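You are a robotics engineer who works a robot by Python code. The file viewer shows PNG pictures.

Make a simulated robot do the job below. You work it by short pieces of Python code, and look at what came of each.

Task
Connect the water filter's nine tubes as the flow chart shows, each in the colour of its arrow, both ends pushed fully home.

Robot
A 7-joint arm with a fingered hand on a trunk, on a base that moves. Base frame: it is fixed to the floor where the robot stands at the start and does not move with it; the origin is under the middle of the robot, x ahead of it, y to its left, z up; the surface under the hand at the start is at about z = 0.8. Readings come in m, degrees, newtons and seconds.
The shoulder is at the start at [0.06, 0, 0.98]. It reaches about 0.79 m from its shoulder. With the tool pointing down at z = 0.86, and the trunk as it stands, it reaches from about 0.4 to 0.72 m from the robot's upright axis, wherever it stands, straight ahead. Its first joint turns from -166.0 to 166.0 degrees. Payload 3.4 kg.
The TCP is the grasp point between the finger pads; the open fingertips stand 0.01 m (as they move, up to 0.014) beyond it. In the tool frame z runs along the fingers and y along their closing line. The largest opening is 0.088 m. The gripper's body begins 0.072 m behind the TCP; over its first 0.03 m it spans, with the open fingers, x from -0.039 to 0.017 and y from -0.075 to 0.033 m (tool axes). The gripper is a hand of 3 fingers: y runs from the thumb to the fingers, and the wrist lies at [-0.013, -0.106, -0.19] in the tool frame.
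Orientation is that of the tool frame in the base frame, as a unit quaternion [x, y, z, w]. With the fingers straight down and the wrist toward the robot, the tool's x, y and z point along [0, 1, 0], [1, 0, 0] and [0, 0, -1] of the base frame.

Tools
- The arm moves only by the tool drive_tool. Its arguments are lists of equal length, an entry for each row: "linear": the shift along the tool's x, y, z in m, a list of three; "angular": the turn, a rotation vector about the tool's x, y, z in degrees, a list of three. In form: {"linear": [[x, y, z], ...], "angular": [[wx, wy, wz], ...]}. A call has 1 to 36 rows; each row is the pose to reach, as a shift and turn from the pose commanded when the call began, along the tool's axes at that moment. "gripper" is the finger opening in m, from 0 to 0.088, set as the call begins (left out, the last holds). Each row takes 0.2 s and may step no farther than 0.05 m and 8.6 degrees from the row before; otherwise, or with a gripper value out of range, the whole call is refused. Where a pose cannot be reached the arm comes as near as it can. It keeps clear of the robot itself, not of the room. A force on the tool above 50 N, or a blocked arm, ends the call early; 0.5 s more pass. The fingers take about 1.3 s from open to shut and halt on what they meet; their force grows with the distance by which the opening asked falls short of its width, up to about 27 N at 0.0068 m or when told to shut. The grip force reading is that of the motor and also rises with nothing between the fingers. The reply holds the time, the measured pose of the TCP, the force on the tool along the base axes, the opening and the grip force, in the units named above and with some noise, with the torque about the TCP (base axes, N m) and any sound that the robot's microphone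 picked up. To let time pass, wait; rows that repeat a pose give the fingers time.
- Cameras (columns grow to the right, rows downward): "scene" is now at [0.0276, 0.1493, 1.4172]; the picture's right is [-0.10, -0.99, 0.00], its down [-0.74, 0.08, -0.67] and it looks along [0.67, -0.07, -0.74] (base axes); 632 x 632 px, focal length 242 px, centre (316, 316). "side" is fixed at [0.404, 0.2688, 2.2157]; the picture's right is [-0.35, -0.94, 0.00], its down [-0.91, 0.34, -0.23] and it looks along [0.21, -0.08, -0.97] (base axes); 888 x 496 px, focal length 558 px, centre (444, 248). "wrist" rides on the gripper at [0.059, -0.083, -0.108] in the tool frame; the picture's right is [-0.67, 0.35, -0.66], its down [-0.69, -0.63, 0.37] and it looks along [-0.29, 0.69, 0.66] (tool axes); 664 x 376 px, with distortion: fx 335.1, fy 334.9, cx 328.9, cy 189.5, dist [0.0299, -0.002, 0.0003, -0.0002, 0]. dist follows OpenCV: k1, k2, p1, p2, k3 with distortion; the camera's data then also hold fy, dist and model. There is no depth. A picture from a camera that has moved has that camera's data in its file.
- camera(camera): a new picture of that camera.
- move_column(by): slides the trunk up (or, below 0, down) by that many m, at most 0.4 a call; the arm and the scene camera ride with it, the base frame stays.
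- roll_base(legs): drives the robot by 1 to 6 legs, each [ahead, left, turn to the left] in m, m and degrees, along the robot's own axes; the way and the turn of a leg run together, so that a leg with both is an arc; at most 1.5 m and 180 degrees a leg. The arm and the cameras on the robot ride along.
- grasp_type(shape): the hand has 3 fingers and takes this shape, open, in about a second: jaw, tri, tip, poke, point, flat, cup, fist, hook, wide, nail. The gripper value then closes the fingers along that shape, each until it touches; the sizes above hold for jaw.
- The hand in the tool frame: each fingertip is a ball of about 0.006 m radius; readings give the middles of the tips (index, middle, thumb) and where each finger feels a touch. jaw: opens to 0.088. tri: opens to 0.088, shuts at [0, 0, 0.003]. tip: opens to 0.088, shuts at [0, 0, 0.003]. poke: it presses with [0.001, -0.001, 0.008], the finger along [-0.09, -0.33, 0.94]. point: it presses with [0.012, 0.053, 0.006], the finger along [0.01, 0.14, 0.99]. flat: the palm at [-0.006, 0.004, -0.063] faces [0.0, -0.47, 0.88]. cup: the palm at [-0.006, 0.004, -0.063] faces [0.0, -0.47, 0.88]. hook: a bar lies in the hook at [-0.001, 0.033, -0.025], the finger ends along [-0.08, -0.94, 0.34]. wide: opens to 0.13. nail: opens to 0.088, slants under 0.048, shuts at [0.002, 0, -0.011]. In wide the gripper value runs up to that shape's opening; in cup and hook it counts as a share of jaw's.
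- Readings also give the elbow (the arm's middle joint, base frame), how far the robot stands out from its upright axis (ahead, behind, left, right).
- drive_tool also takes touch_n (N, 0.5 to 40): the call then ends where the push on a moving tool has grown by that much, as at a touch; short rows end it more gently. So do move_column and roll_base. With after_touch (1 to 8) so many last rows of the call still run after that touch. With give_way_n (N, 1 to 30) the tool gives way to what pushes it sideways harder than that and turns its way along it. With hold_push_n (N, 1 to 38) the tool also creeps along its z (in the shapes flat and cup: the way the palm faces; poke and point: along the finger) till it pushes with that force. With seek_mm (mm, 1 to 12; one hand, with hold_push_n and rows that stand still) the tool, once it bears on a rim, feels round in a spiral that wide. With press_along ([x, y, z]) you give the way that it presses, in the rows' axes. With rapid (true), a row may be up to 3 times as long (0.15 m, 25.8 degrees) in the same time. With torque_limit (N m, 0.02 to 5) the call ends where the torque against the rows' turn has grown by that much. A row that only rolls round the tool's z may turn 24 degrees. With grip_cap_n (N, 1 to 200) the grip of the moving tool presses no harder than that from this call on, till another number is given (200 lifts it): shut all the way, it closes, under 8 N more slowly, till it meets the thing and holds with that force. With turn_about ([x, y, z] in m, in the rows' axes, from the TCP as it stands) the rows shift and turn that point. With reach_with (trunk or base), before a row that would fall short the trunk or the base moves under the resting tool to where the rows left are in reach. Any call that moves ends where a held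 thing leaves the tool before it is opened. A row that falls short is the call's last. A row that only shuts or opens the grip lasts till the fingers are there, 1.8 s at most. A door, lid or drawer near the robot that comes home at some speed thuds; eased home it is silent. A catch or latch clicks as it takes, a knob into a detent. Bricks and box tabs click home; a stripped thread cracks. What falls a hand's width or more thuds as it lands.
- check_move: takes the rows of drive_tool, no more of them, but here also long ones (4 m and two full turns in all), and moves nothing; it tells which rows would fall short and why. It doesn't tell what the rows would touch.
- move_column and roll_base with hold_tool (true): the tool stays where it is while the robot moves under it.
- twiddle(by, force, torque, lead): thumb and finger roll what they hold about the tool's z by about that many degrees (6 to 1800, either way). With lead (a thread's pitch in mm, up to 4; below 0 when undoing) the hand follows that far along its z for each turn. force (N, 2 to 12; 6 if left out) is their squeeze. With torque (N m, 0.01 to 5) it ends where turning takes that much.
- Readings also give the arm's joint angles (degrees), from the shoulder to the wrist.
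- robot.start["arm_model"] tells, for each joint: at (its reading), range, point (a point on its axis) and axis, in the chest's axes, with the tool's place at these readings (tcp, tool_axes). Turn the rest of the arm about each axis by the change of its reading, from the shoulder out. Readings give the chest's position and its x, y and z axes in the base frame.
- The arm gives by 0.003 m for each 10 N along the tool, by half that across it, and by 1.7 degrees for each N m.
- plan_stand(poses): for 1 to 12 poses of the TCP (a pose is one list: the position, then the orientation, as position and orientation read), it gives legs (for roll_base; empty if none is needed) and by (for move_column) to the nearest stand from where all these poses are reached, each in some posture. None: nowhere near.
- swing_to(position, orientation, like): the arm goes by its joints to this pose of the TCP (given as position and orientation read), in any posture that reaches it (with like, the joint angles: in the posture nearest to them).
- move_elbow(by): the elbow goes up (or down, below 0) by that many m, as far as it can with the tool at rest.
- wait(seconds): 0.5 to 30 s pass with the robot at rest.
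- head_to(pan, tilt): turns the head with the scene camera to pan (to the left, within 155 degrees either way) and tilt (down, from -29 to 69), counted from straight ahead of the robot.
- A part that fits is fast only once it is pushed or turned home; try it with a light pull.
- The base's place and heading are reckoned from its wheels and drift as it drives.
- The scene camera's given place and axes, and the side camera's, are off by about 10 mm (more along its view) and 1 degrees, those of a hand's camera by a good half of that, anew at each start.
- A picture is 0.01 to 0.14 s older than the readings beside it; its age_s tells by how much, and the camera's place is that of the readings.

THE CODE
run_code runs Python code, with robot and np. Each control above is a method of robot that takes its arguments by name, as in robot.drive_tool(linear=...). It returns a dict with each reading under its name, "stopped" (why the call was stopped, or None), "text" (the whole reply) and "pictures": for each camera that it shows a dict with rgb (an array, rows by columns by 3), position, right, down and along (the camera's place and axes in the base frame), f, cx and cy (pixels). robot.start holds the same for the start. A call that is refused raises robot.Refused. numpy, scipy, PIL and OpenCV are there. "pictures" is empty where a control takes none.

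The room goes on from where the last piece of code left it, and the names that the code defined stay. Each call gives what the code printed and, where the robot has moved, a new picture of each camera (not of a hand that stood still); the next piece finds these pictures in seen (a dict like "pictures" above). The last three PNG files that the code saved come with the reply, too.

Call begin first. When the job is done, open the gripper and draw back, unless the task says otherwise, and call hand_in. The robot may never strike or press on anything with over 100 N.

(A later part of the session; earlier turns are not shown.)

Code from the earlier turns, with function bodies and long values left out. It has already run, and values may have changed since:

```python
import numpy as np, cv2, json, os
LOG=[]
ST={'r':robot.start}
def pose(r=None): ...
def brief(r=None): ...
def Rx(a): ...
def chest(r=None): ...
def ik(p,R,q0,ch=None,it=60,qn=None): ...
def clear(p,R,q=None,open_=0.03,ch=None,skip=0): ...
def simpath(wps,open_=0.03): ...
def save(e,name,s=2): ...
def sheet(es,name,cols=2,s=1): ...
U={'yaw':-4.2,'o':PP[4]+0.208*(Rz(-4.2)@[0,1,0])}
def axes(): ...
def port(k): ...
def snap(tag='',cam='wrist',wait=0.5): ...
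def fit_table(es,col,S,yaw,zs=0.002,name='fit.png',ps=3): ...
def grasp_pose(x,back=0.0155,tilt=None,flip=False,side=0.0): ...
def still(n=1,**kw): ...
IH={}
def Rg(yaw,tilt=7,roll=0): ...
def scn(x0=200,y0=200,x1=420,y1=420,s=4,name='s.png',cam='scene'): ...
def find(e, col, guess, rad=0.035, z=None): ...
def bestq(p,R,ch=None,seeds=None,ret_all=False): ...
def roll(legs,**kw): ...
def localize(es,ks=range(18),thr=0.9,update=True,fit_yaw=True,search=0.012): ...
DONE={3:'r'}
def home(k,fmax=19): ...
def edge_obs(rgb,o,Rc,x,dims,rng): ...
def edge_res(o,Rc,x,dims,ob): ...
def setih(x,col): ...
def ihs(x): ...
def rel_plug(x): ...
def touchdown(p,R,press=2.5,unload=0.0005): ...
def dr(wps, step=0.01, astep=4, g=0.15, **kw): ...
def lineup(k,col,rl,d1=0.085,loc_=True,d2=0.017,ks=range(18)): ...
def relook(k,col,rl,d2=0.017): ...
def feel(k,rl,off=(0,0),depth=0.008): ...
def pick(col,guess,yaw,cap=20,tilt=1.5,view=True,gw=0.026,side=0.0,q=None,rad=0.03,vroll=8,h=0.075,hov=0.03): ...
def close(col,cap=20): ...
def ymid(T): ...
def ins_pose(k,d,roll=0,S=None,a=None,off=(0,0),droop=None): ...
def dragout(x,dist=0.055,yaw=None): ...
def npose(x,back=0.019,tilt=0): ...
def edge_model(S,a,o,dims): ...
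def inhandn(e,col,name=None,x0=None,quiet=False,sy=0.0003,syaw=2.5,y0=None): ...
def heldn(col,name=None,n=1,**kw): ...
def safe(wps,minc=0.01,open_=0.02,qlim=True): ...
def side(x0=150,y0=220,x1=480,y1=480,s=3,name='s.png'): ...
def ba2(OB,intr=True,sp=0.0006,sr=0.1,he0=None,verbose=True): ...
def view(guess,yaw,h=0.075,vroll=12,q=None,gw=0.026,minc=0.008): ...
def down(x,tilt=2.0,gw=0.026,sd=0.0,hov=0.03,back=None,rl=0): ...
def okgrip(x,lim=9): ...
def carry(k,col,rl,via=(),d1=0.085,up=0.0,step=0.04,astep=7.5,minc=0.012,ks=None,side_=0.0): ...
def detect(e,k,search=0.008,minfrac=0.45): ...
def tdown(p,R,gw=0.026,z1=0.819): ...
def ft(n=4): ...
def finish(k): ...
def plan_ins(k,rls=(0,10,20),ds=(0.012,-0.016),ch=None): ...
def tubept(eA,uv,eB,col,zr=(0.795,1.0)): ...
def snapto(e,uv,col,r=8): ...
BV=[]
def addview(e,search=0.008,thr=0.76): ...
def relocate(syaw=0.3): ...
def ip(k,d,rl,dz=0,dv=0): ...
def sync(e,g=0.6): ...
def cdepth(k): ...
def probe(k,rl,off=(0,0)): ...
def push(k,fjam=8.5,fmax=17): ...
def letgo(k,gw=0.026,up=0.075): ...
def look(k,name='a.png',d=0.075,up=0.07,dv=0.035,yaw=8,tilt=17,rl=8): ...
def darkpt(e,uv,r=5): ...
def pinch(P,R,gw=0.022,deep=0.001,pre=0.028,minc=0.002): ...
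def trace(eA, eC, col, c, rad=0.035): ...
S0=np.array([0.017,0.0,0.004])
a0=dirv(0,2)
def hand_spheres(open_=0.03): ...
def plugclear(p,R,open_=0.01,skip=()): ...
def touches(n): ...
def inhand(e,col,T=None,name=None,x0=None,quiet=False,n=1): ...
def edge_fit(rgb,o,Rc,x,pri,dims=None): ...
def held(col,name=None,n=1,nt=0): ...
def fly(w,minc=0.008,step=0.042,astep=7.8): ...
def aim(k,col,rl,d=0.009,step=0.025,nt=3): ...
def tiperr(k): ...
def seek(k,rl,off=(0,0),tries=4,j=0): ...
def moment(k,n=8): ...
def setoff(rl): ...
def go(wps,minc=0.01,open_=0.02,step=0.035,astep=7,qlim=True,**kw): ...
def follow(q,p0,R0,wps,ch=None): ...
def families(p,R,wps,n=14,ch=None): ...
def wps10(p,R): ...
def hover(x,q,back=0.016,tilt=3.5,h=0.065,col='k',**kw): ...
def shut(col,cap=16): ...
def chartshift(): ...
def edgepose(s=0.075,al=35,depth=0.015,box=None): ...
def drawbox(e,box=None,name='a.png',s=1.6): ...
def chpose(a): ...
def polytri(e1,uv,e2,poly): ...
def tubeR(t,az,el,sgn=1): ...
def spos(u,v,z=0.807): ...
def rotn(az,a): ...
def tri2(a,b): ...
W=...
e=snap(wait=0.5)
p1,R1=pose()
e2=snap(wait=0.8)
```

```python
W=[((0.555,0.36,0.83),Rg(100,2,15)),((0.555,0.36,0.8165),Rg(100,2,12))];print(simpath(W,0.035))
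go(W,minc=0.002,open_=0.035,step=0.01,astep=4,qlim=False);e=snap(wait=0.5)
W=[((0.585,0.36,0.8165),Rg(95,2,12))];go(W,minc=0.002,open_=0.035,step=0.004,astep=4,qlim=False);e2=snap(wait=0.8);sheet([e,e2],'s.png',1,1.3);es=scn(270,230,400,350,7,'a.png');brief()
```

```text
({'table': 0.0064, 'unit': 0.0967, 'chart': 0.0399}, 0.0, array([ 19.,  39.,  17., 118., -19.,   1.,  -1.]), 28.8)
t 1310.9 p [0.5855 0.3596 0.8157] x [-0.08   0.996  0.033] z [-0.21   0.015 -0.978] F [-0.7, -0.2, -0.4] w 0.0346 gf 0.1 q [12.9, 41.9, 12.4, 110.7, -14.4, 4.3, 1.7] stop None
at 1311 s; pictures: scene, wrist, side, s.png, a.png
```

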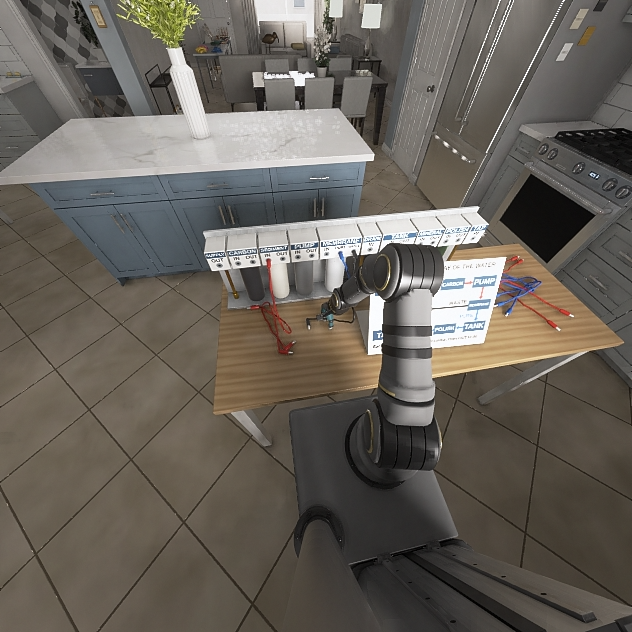

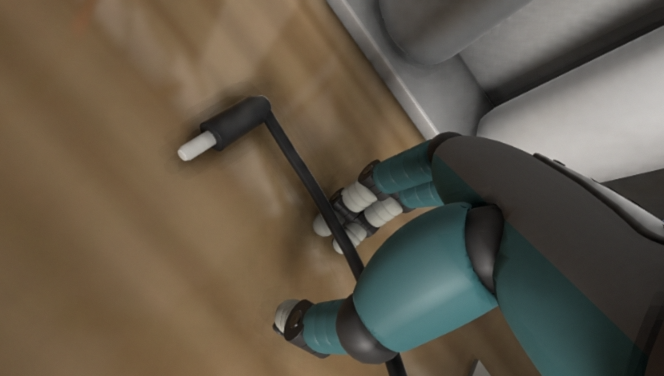

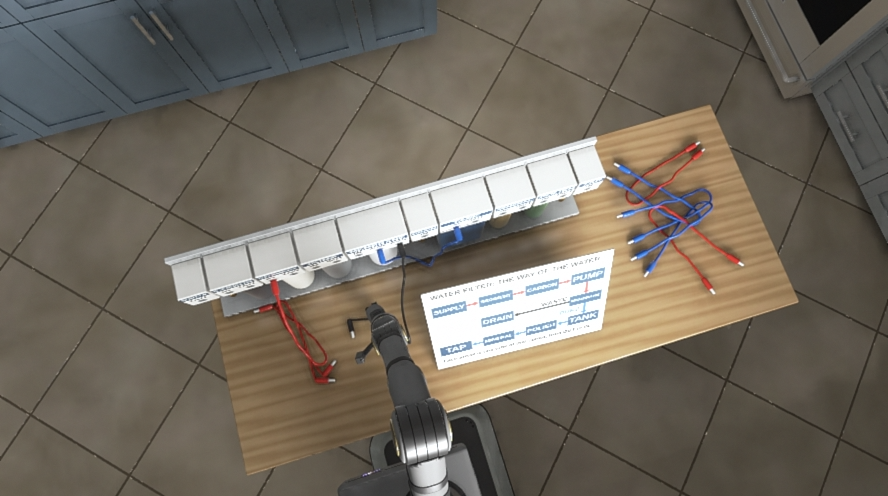

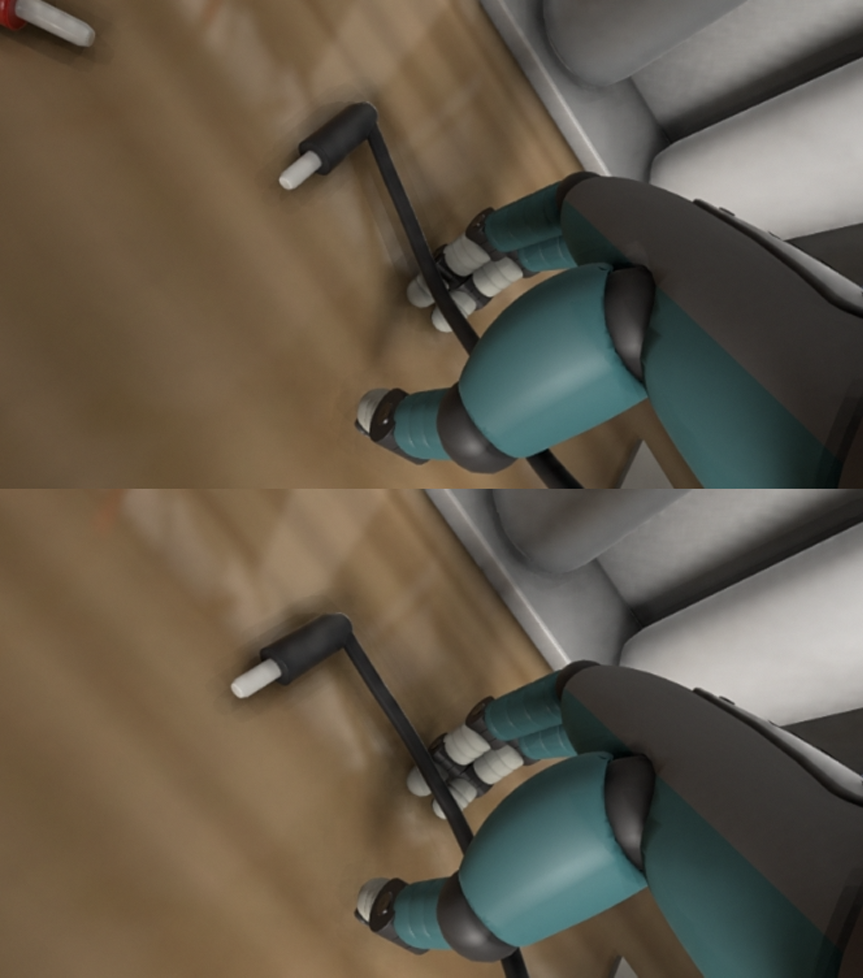

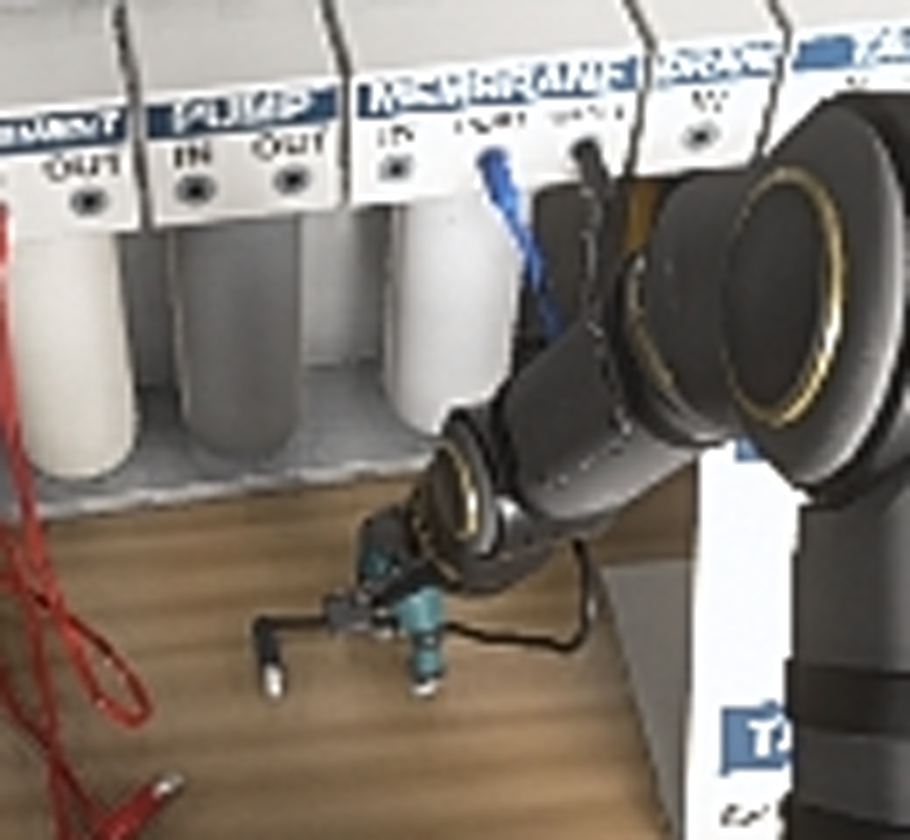

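```python
W=[((0.555,0.36,0.8165),Rg(95,2,0))];print(simpath(W,0.08))
go(W,minc=0.002,open_=0.08,step=0.005,astep=2,qlim=False,gripper=0.08);e=snap(wait=0.5);brief()
W=[((0.570,0.36,0.8165),Rg(95,2,0))];go(W,minc=0.002,open_=0.08,step=0.004,astep=4,qlim=False);e2=snap(wait=0.8);sheet([e,e2],'s.png',1,1.3);es=scn(270,230,400,350,7,'a.png');brief()
```

```text
({'table': 0.0043, 'unit': 0.0667, 'chart': 0.0411}, 0.0, array([ 13.,  37.,   9., 127., -14., -20.,   1.]), 19.5)
t 1313.3 p [0.5556 0.36   0.8192] x [-0.086  0.996  0.031] z [-0.004  0.031 -1.   ] F [0.3, 0.0, -0.5] w 0.0806 gf 0.0 q [13.3, 36.5, 9.8, 127.5, -14.1, -19.6, 0.2] stop None
t 1315.4 p [0.5704 0.3603 0.8147] x [-0.086  0.995  0.04 ] z [-0.005  0.039 -0.999] F [0.3, 0.2, 0.1] w 0.0806 gf 0.0 q [13.7, 39.1, 10.4, 123.6, -14.8, -18.3, 0.7] stop None
at 1315 s; pictures: scene, wrist, side, s.png, a.png
```

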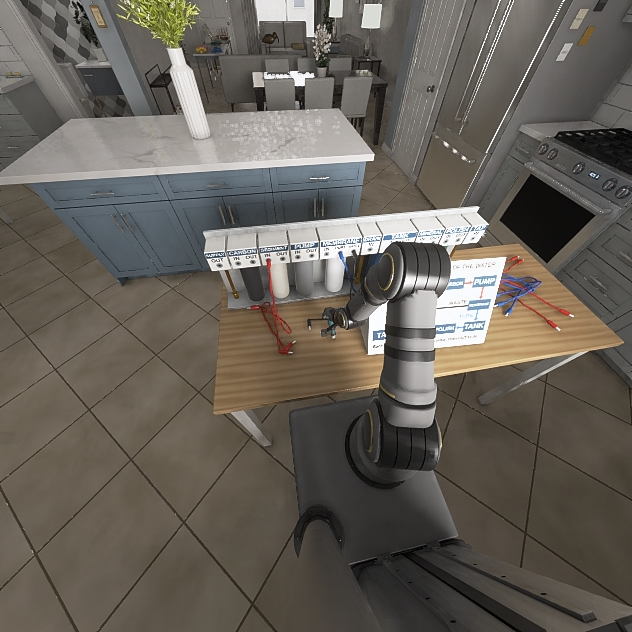

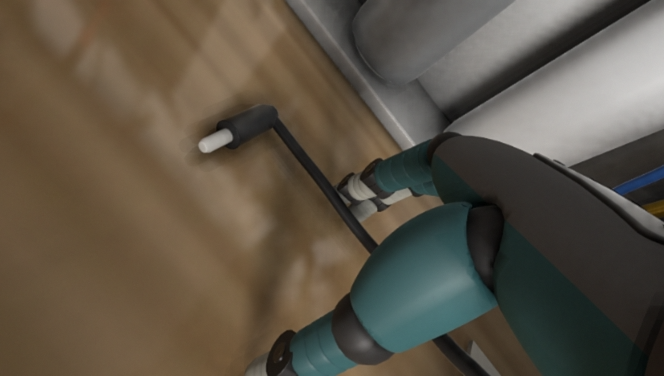

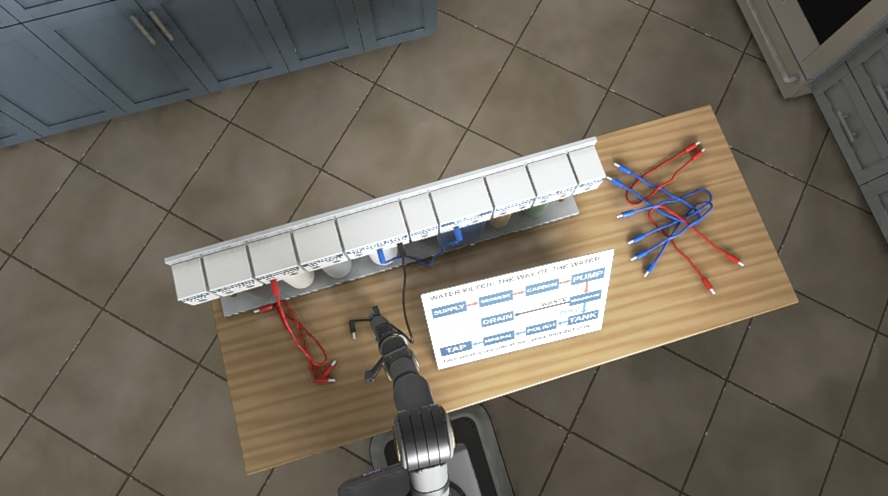

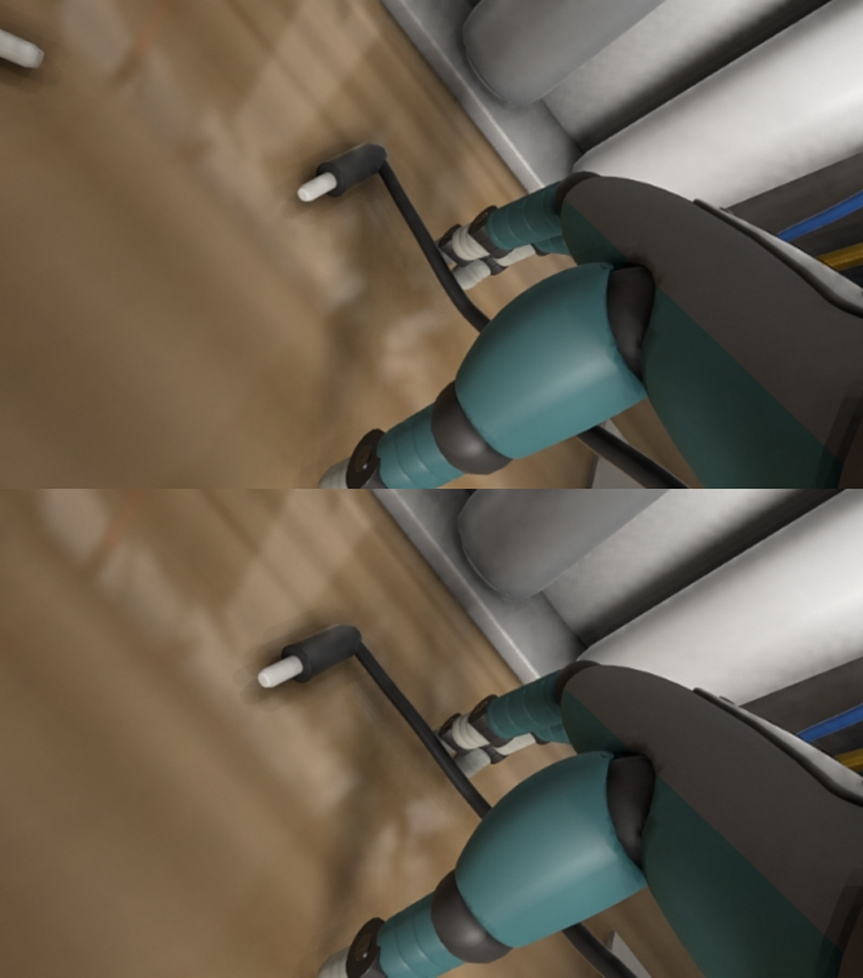

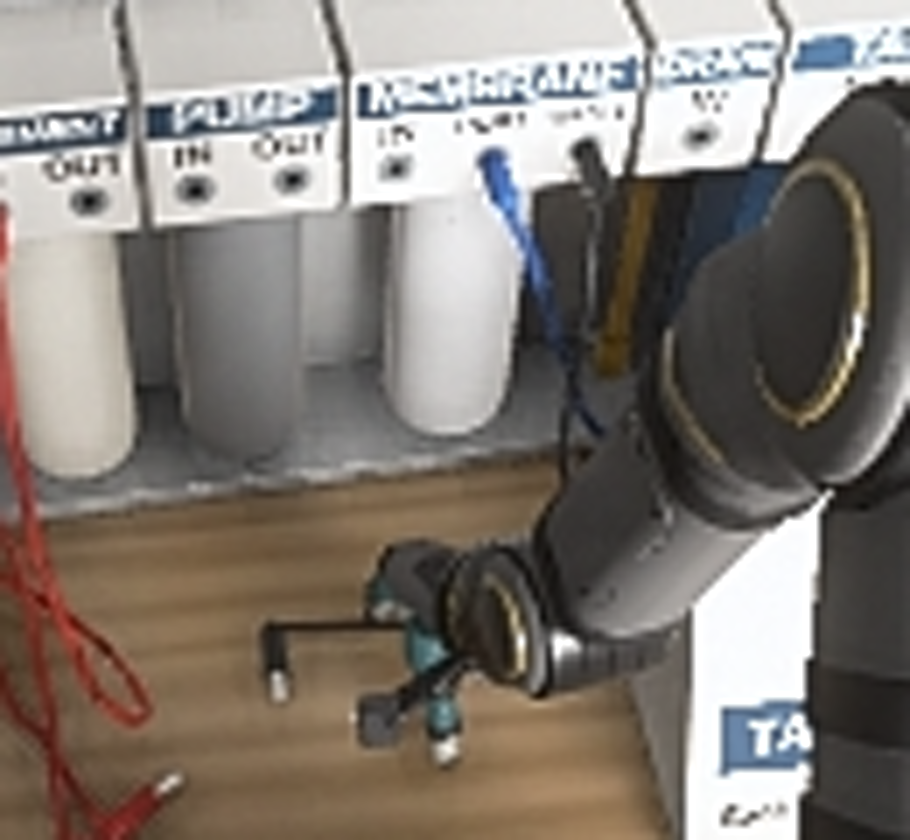

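```python
es_=[]
for xx in (0.585,0.60):
    W=[((xx,0.36,0.8165),Rg(95,2,0))];go(W,minc=0.002,open_=0.08,step=0.004,astep=4,qlim=False);es_.append(snap(wait=0.8))
sheet(es_,'s.png',1,1.3);es=scn(270,230,400,350,7,'a.png');brief()
```

```text
t 1321.3 p [0.6002 0.3615 0.818 ] x [-0.088  0.996  0.027] z [ 0.003  0.027 -1.   ] F [0.3, 0.1, -0.1] w 0.0806 gf 0.0 q [11.9, 41.3, 9.9, 117.2, -13.9, -14.6, 0.7] stop None
at 1321 s; pictures: scene, wrist, side, s.png, a.png
```

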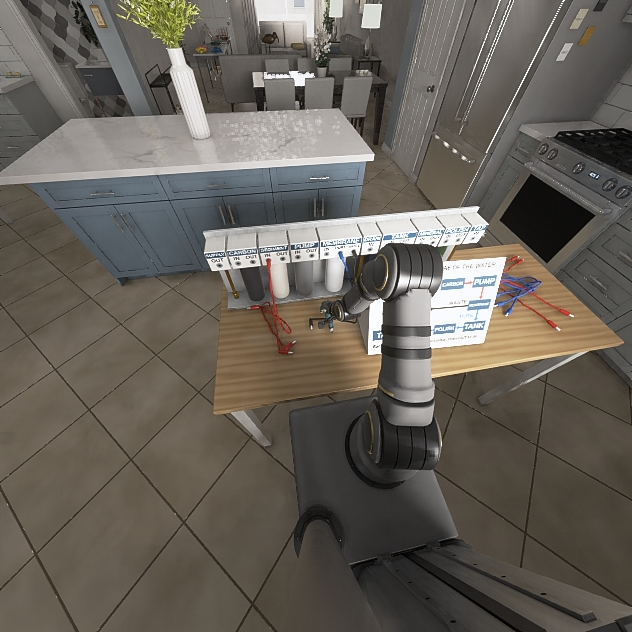

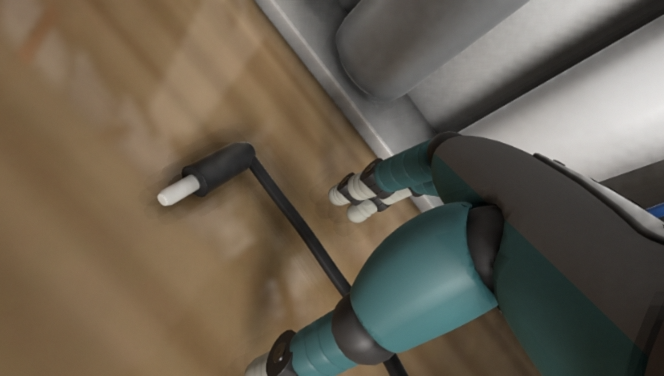

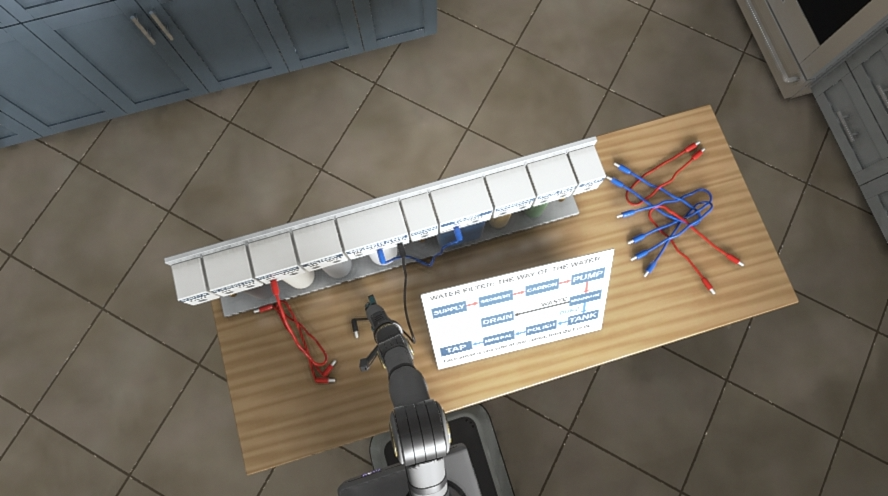

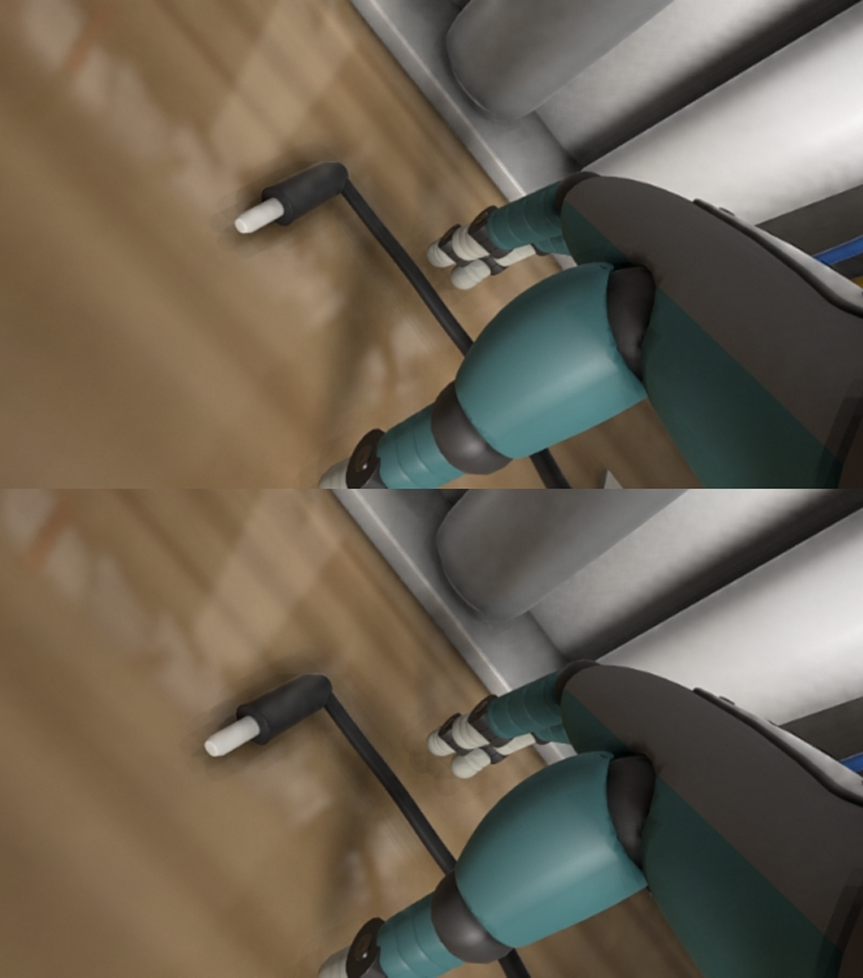

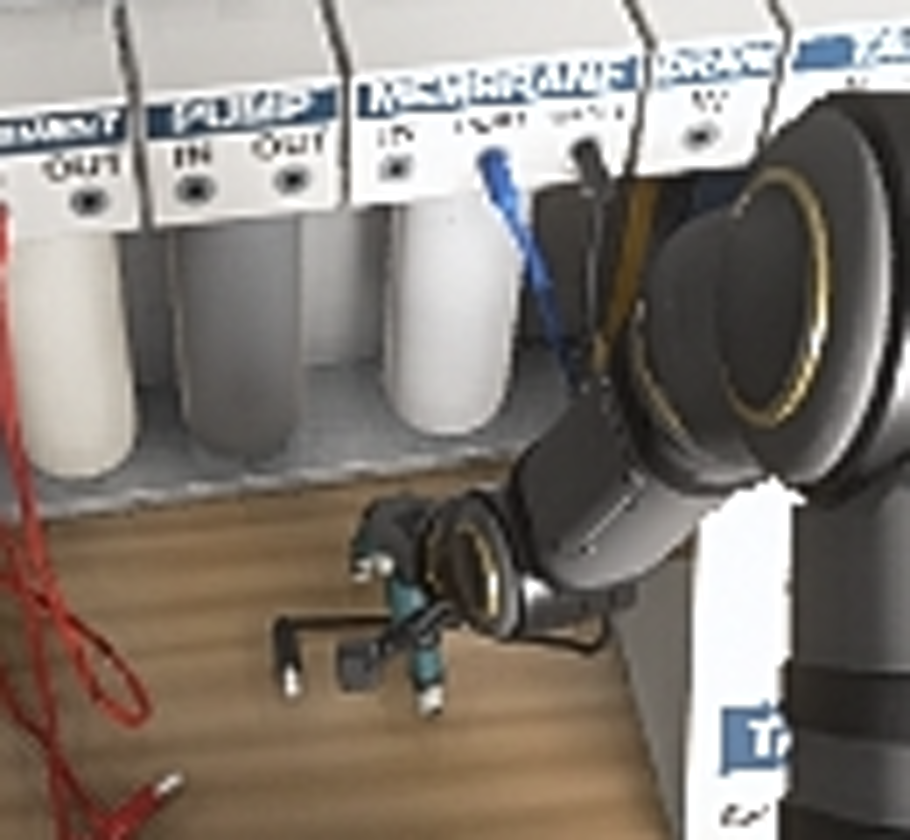

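```python
go([((0.585,0.362,0.86),Rg(95,2,0)),((0.585,0.37,0.93),Rg(95,2,20))],minc=0.002,open_=0.08,qlim=False);brief()
cp,cR=chest()
for dx,dy in((0,0),(0,-0.07),(0.015,-0.07)):
  for pitch in(3,-3,-8):
    a=np.array([np.cos(np.radians(pitch)),0,np.sin(np.radians(pitch))]);setoff(10)
    p,R=ins_pose(10,-0.02,10,S0,a,droop=0);q=bestq(p,R,(cp+[dx,dy,0],cR));print(dx,dy,pitch,None if q is None else q.round(0),clear(p,R,q,0.01,(cp+[dx,dy,0],cR)),plugclear(p,R))
```

```text
t 1322.8 p [0.5863 0.3711 0.9309] x [-0.073  0.997  0.035] z [-0.347  0.007 -0.938] F [0.1, 0.2, 1.2] w 0.0806 gf 0.0 q [23.0, 29.1, 27.6, 105.0, -16.7, 33.1, 5.5] stop None
0 0 3 [  0.  53. -18.  46. -12.  75.  84.] {'table': 0.2192, 'unit': -0.0004, 'chart': 0.0851} {}
0 0 -3 [  4.  65. -17.  24. -11.  89.  78.] {'table': 0.2211, 'unit': -0.0044, 'chart': 0.0948} {}
0 0 -8 None {'table': 0.2221, 'unit': -0.0085, 'chart': 0.0991} {}
0 -0.07 3 [ -9.  50. -20.  52. -12.  76.  90.] {'table': 0.2192, 'unit': -0.0004, 'chart': 0.0851} {}
0 -0.07 -3 [ -6.  58. -19.  36. -11.  87.  85.] {'table': 0.2211, 'unit': -0.0044, 'chart': 0.0948} {}
0 -0.07 -8 None {'table': 0.2221, 'unit': -0.0085, 'chart': 0.0991} {}
0.015 -0.07 3 [-11.  45. -20.  60. -13.  73.  91.] {'table': 0.2192, 'unit': -0.0004, 'chart': 0.0851} {}
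0.015 -0.07 -3 [ -8.  52. -20.  48. -12.  82.  86.] {'table': 0.2211, 'unit': -0.0044, 'chart': 0.0948} {}
0.015 -0.07 -8 [ -5.  59. -19.  34. -11.  92.  82.] {'table': 0.2221, 'unit': -0.0085, 'chart': 0.0991} {}
at 1323 s; pictures: scene, wrist, side
```

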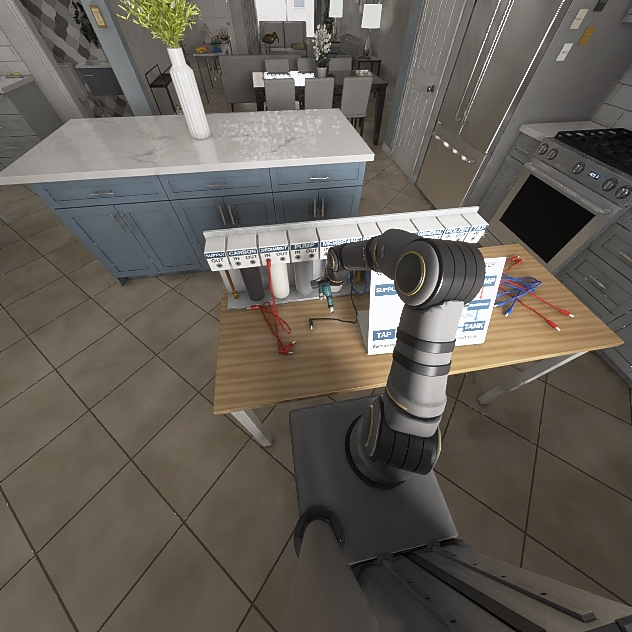

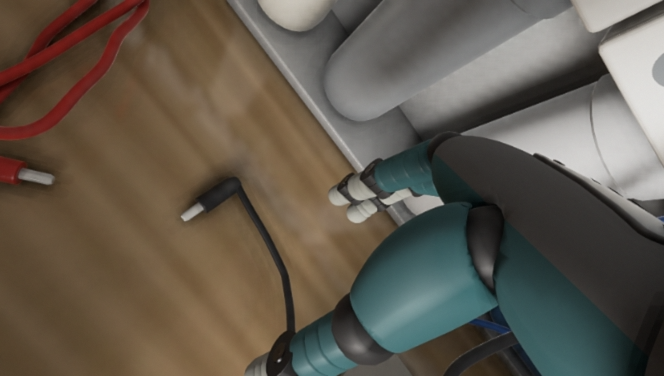

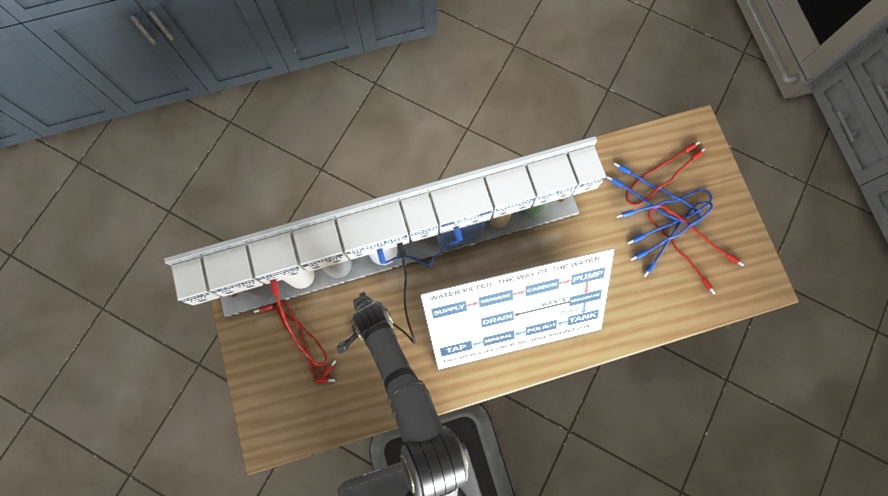

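```python
e=snap();x=fit_table([e],'k',find(e,'k',(0.59,0.42),0.03)[1:3],170,zs=0.0003,ps=0.5)
def wps10(p,R): return [(p+[0,0,0.04],R@Rx(5)),((0.60,0.41,0.92),Rg(100,5,15)),((0.625,0.35,1.045),Rg(25,5,12)),ip(9,0.02,12,0.04),ip(10,0.012,10,0.03),ip(10,0.009,10)]
IH['S']=S0.copy();IH['a']=a0.copy()
p,R=grasp_pose(x,0.016,3.5)
for dx,dy in((0.02,0),(0.02,-0.05)):
    ch=(cp+[dx,dy,0],cR);qs=families(p,R,wps10(p,R),ch=ch)
    for q in qs[:4]: print('  ',clear(p,R,q,0.026,ch))
print(ST['r'].get('robot stands out'),[k for k in ST['r']])
```

```text
plug [  0.5924   0.4206   0.807  172.5133   0.0692] rms 0.21
2.6 [ 44.  76.  57.  87. -27.  45. -79.] -> [  6.  38.  -4.  70. -26.  68.  90.] minq6 23 step 6
3.3 [ 38.  69.  47.  87. -10.  43. -89.] -> [ -5.  40. -22.  70. -14.  66.  84.] minq6 22 step 7
3.6 [  31.   64.   37.   87.    6.   43. -100.] -> [-13.  43. -36.  70.  -2.  66.  78.] minq6 23 step 7
3.8 [  20.   58.   21.   87.   27.   45. -113.] -> [-21.  48. -53.  70.  12.  66.  71.] minq6 25 step 8
   {'table': 0.0044, 'unit': 0.0394, 'chart': -0.028}
   {'table': 0.0044, 'unit': 0.0394, 'chart': -0.0206}
   {'table': 0.0044, 'unit': 0.0394, 'chart': -0.0126}
   {'table': 0.0044, 'unit': 0.0394, 'chart': -0.0006}
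3.0 [ 37.  75.  56.  88. -27.  41. -74.] -> [ -4.  36. -10.  73. -22.  69.  94.] minq6 22 step 6
3.8 [ 32.  69.  47.  88. -10.  38. -85.] -> [-15.  39. -28.  73. -10.  67.  88.] minq6 21 step 7
4.1 [ 26.  64.  37.  88.   7.  38. -95.] -> [-23.  42. -42.  73.   1.  67.  82.] minq6 22 step 8
4.1 [  -2.   55.    0.   88.   53.   49. -122.] -> [-36.  58. -73.  73.  31.  71.  66.] minq6 28 step 8
   {'table': 0.0044, 'unit': 0.0394, 'chart': -0.0353}
   {'table': 0.0044, 'unit': 0.0394, 'chart': -0.0278}
   {'table': 0.0044, 'unit': 0.0394, 'chart': -0.0201}
   {'table': 0.0044, 'unit': 0.0394, 'chart': 0.0091}
None ['stopped', 'text', 'time', 'position', 'orientation', 'wrist_force', 'mean force', 'ft_torque', 'width', 'finger_force', 'shape', 'fingertips', 'joint angles', 'elbow', 'trunk travel left (down, up)', 'robot x, y, heading', 'stands out', 'chest position', 'chest axes', 'head pan, tilt', 'pictures']
at 1323 s; pictures: scene, wrist, side, fit.png
```

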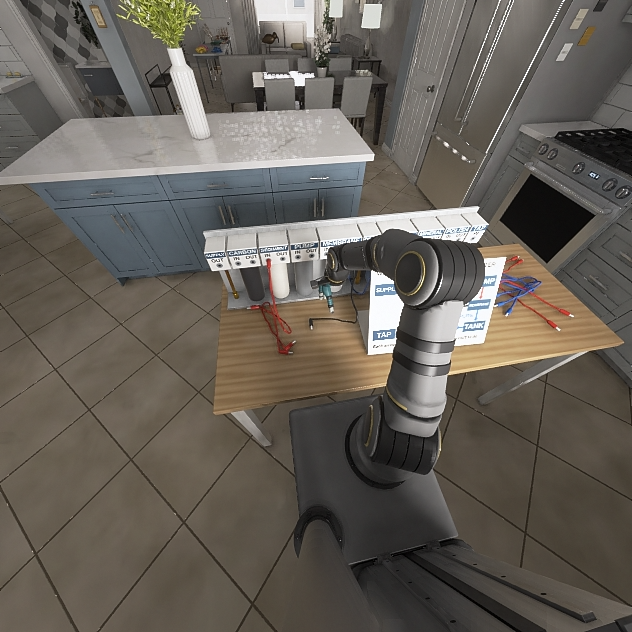

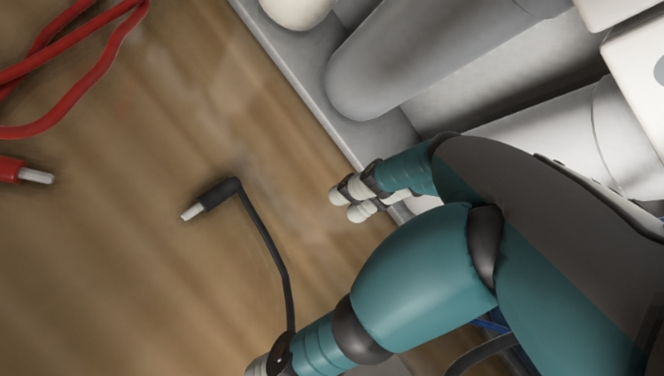

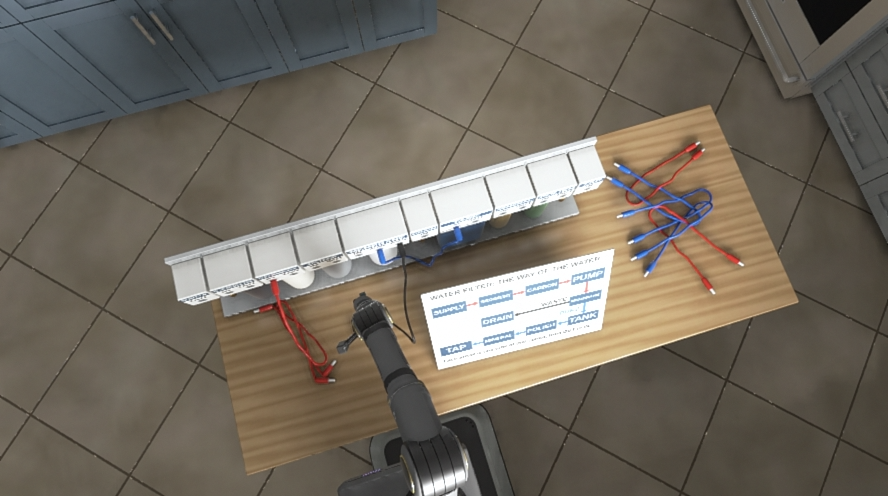

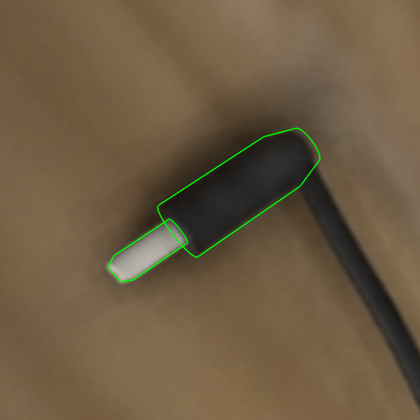

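```python
print(ST['r']['stands out'])
go(((0.585,0.40,1.0),Rg(60,5,20)),minc=0.01,open_=0.08,gripper=0.026)
roll([[0.025,0,0]])
N,V,Z=axes();BV.clear()
go([((0.61,0.36,1.08),Rg(20,10,12)),(port(10)-N*0.06+Z*0.075+V*0.04,Rg(U['yaw']+5,10,10))],minc=0.008);e=snap('p',wait=0.8);localize([e],ks=[j for j in range(18) if j not in DONE],thr=0.78,fit_yaw=False);print(addview(e));save(e,'a.png',1.6)
go(ip(10,0.02,10,0.03),minc=0.005,open_=0.026);e=snap('p',wait=0.8);print(addview(e));relocate()
go(ip(10,0.012,10,0.0),minc=0.003,open_=0.026);e=snap('p',wait=0.8);print(addview(e));relocate();save(e,'s.png',1.6);brief()
```

```text
[0.565, 0.274, 0.248, 0.262]
roll stop: None None
chest [0.1183 0.367  1.1058] hdg -2.94
ports seen []
[]
[]
numpy/_core/fromnumeric.py:3860: RuntimeWarning: Mean of empty slice.
  return _methods._mean(a, axis=axis, dtype=dtype,
numpy/_core/_methods.py:144: RuntimeWarning: invalid value encountered in scalar divide
  ret = ret.dtype.type(ret / rcount)
Traceback (most recent call last):
  File "code240", line 6, in <module>
    go(ip(10,0.02,10,0.03),minc=0.005,open_=0.026);e=snap('p',wait=0.8);print(addview(e));relocate()
                                                                                          ~~~~~~~~^^
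  File "code143", line 12, in relocate
    km=int(round(np.mean([k for _,ob in BV for k,_ in ob])));c0=port(km).copy();c0[2]=ZP;yw=U['yaw'];n=len(BV)
           ~~~~~^^^^^^^^^^^^^^^^^^^^^^^^^^^^^^^^^^^^^^^^^^^
ValueError: cannot convert float NaN to integer
at 1332 s; pictures: scene, wrist, side, a.png
```

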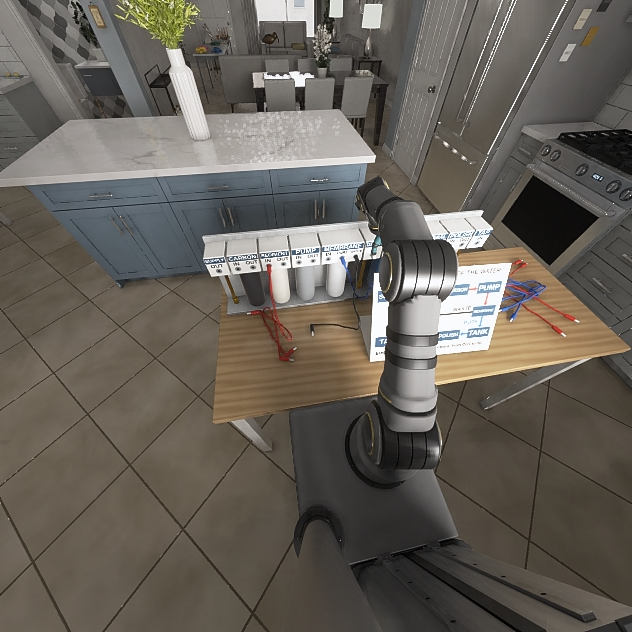

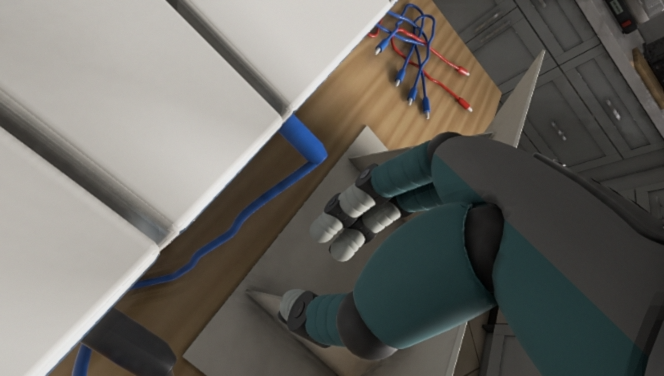

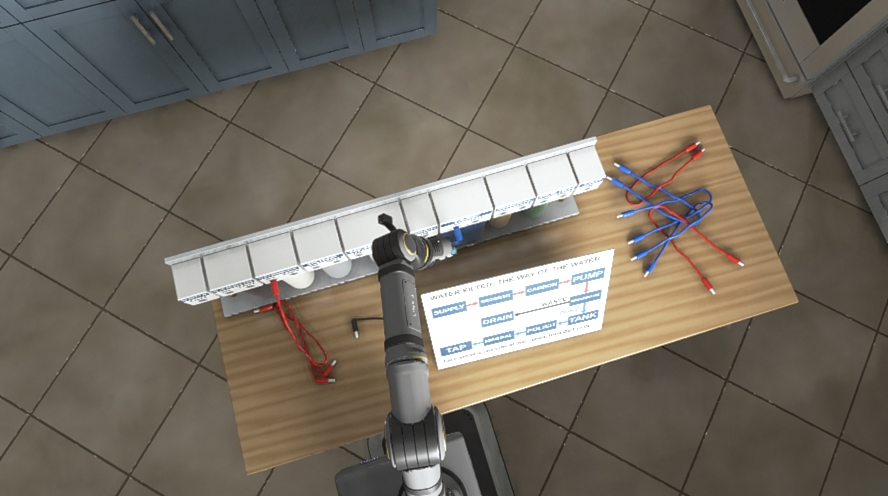

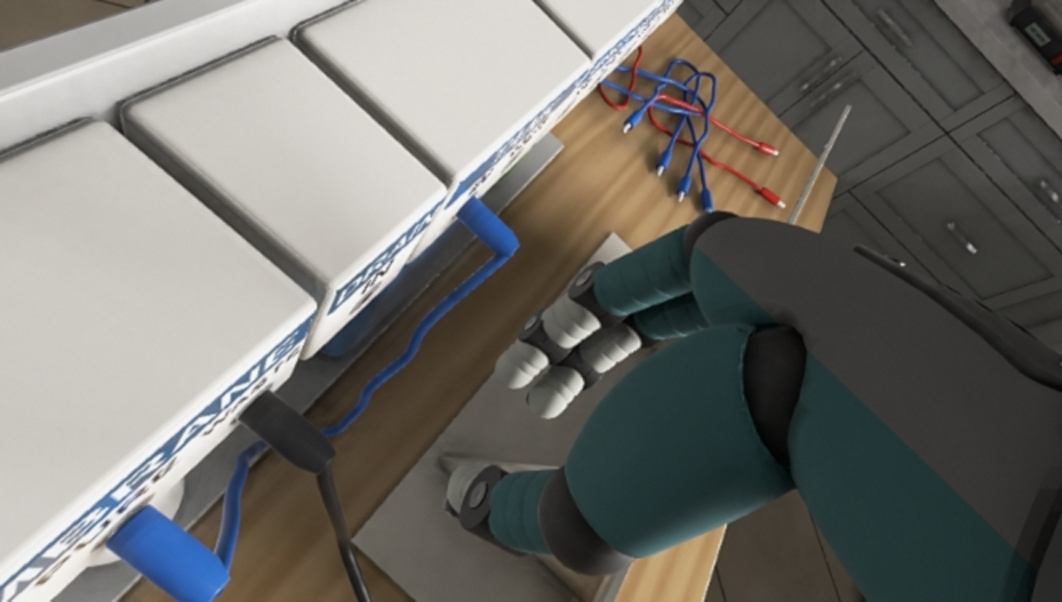

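```python
def portviews(k,specs=((0.085,0.06,0.04,8,22),(0.10,0.02,0.07,12,20),(0.09,0.04,0.0,0,20)),first=True,rl=8):
    N,V,Z=axes();out=[]
    if first: BV.clear()
    for i,(d,up,dv,yw,tl) in enumerate(specs):
        go((port(k)-N*d+Z*up+V*dv,Rg(U['yaw']+yw,tl,rl)),minc=0.006,open_=0.026);e=snap('p',wait=0.7);out.append(e)
        if i==0 and first: localize([e],ks=[j for j in range(18) if j not in DONE],thr=0.78,fit_yaw=False)
        print(addview(e))
    if BV: relocate()
    sheet(out,'a.png',2);return out
es_=portviews(10,((0.085,0.06,0.05,8,22),(0.09,0.03,0.08,12,20),(0.08,0.06,0.0,0,22)));brief()
```

```text
ports seen [10, 12, 13]
shift mm/deg [-0.14 -0.08  0.07  0.  ] sd [0.23 0.48 0.47 0.02] rms px 0.19
[10, 12, 13]
[7, 10, 12, 13, 14]
[10, 12]
reloc 3 views shift [ 0.01 -0.49  0.03  0.02] sd [0.37 0.43 0.33 0.04] px 0.16 last dv [ 0.1  0.4 -0. ]
t 1338.0 p [0.6336 0.1937 1.0824] x [ 0.923 -0.107  0.369] z [ 0.379  0.101 -0.92 ] F [-0.5, 0.7, 0.2] w 0.0274 gf 0.1 q [7.5, 12.2, -2.4, 100.5, -35.3, 48.6, 108.9] stop None
at 1338 s; pictures: scene, wrist, side, a.png
```

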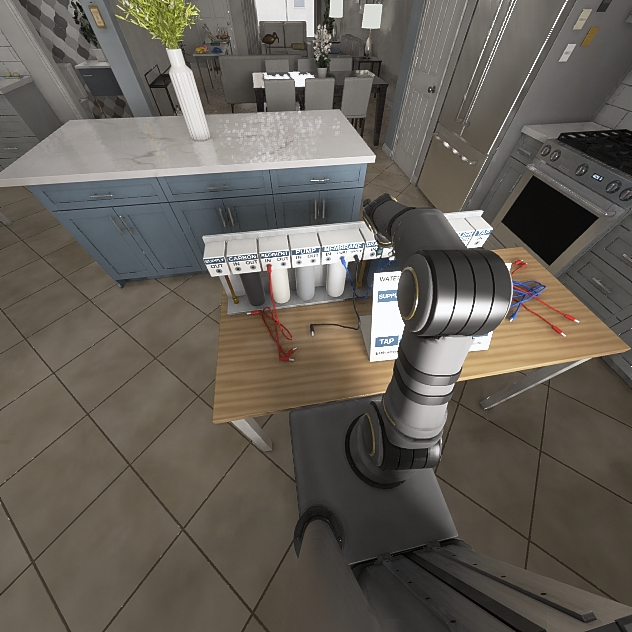

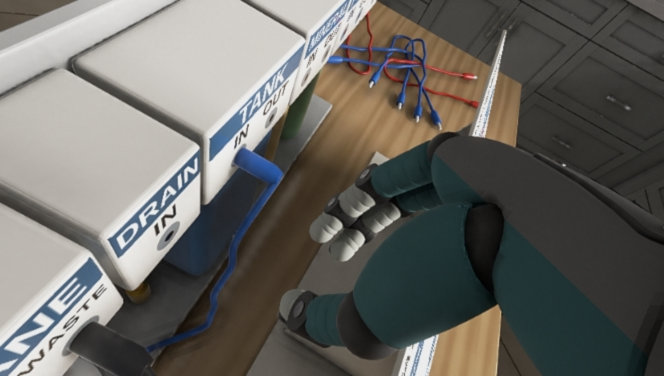

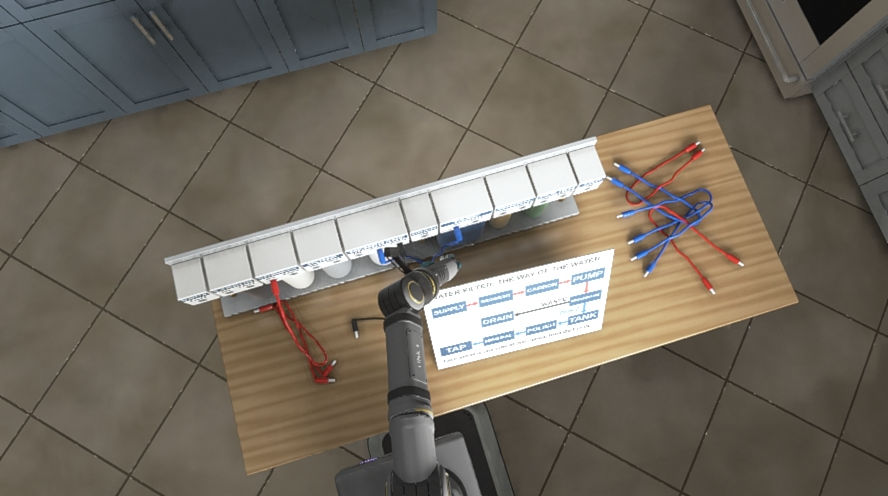

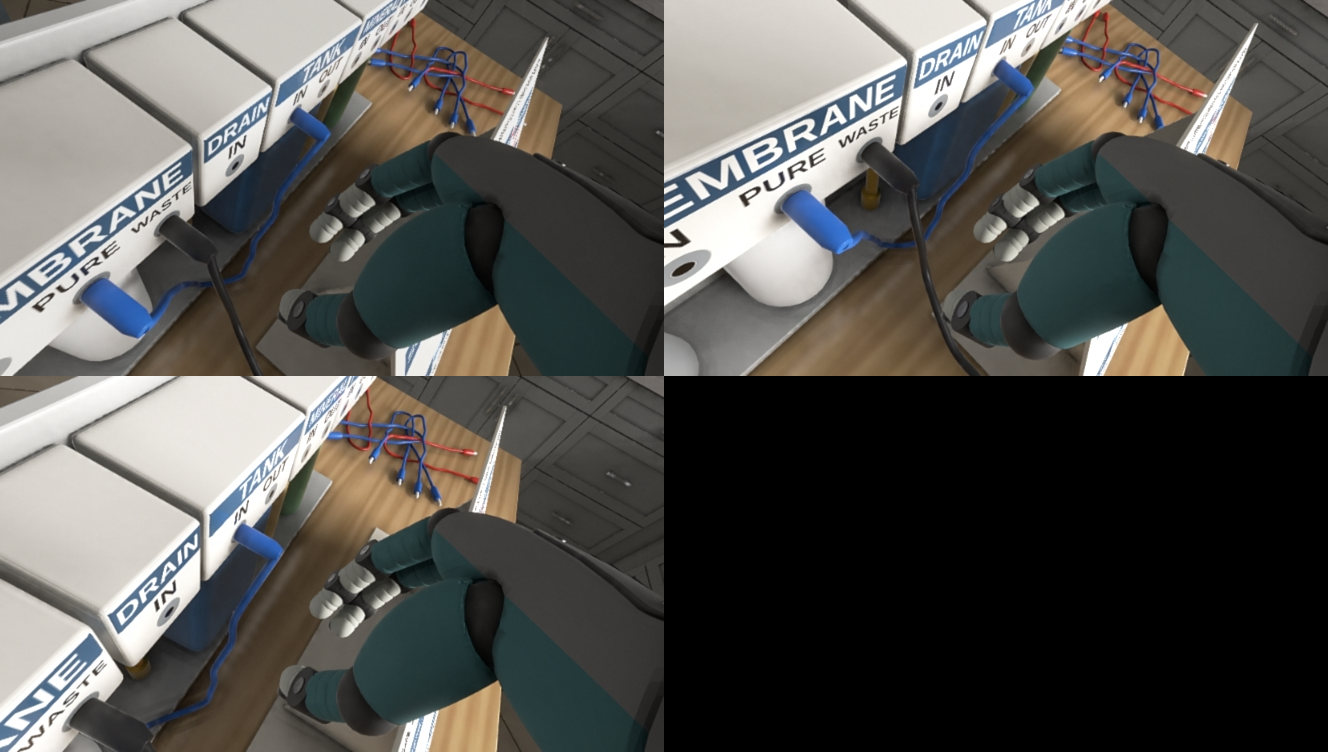

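```python
go([((0.62,0.33,1.10),Rg(20,10,12)),((0.60,0.42,1.0),Rg(80,5,18))],minc=0.01)
p,R=grasp_pose(x,0.016,3.5)
q=ik(p,R,[5,55,3,87,50,49,-125])[0];qs,em=follow(q,p,R,wps10(p,R));print(q.round(0),qs[-1].round(0),em,clear(p,R,q,0.026))
x=hover(x,q,col='k',zs=0.0003,ps=0.5);save(LOG[-1],'a.png',1.5)
```

```text
[   5.   55.    2.   89.   48.   51. -125.] [-28.  55. -68.  72.  27.  68.  63.] 1.54041059163068e-05 {'table': 0.0044, 'unit': 0.0392, 'chart': 0.0111}
t 1344.0 p [0.6087 0.4172 0.8743] x [-0.989  0.13   0.064] z [-0.064  0.006 -0.998] F [-0.2, 0.2, 1.1] w 0.0274 gf 0.1 q [5.5, 44.8, 1.8, 92.1, 44.6, 56.1, -118.5] stop None
plug [  0.5922   0.4205   0.8068 172.6379   0.2863] rms 0.229
at 1345 s; pictures: scene, wrist, side, fit.png, a.png
```

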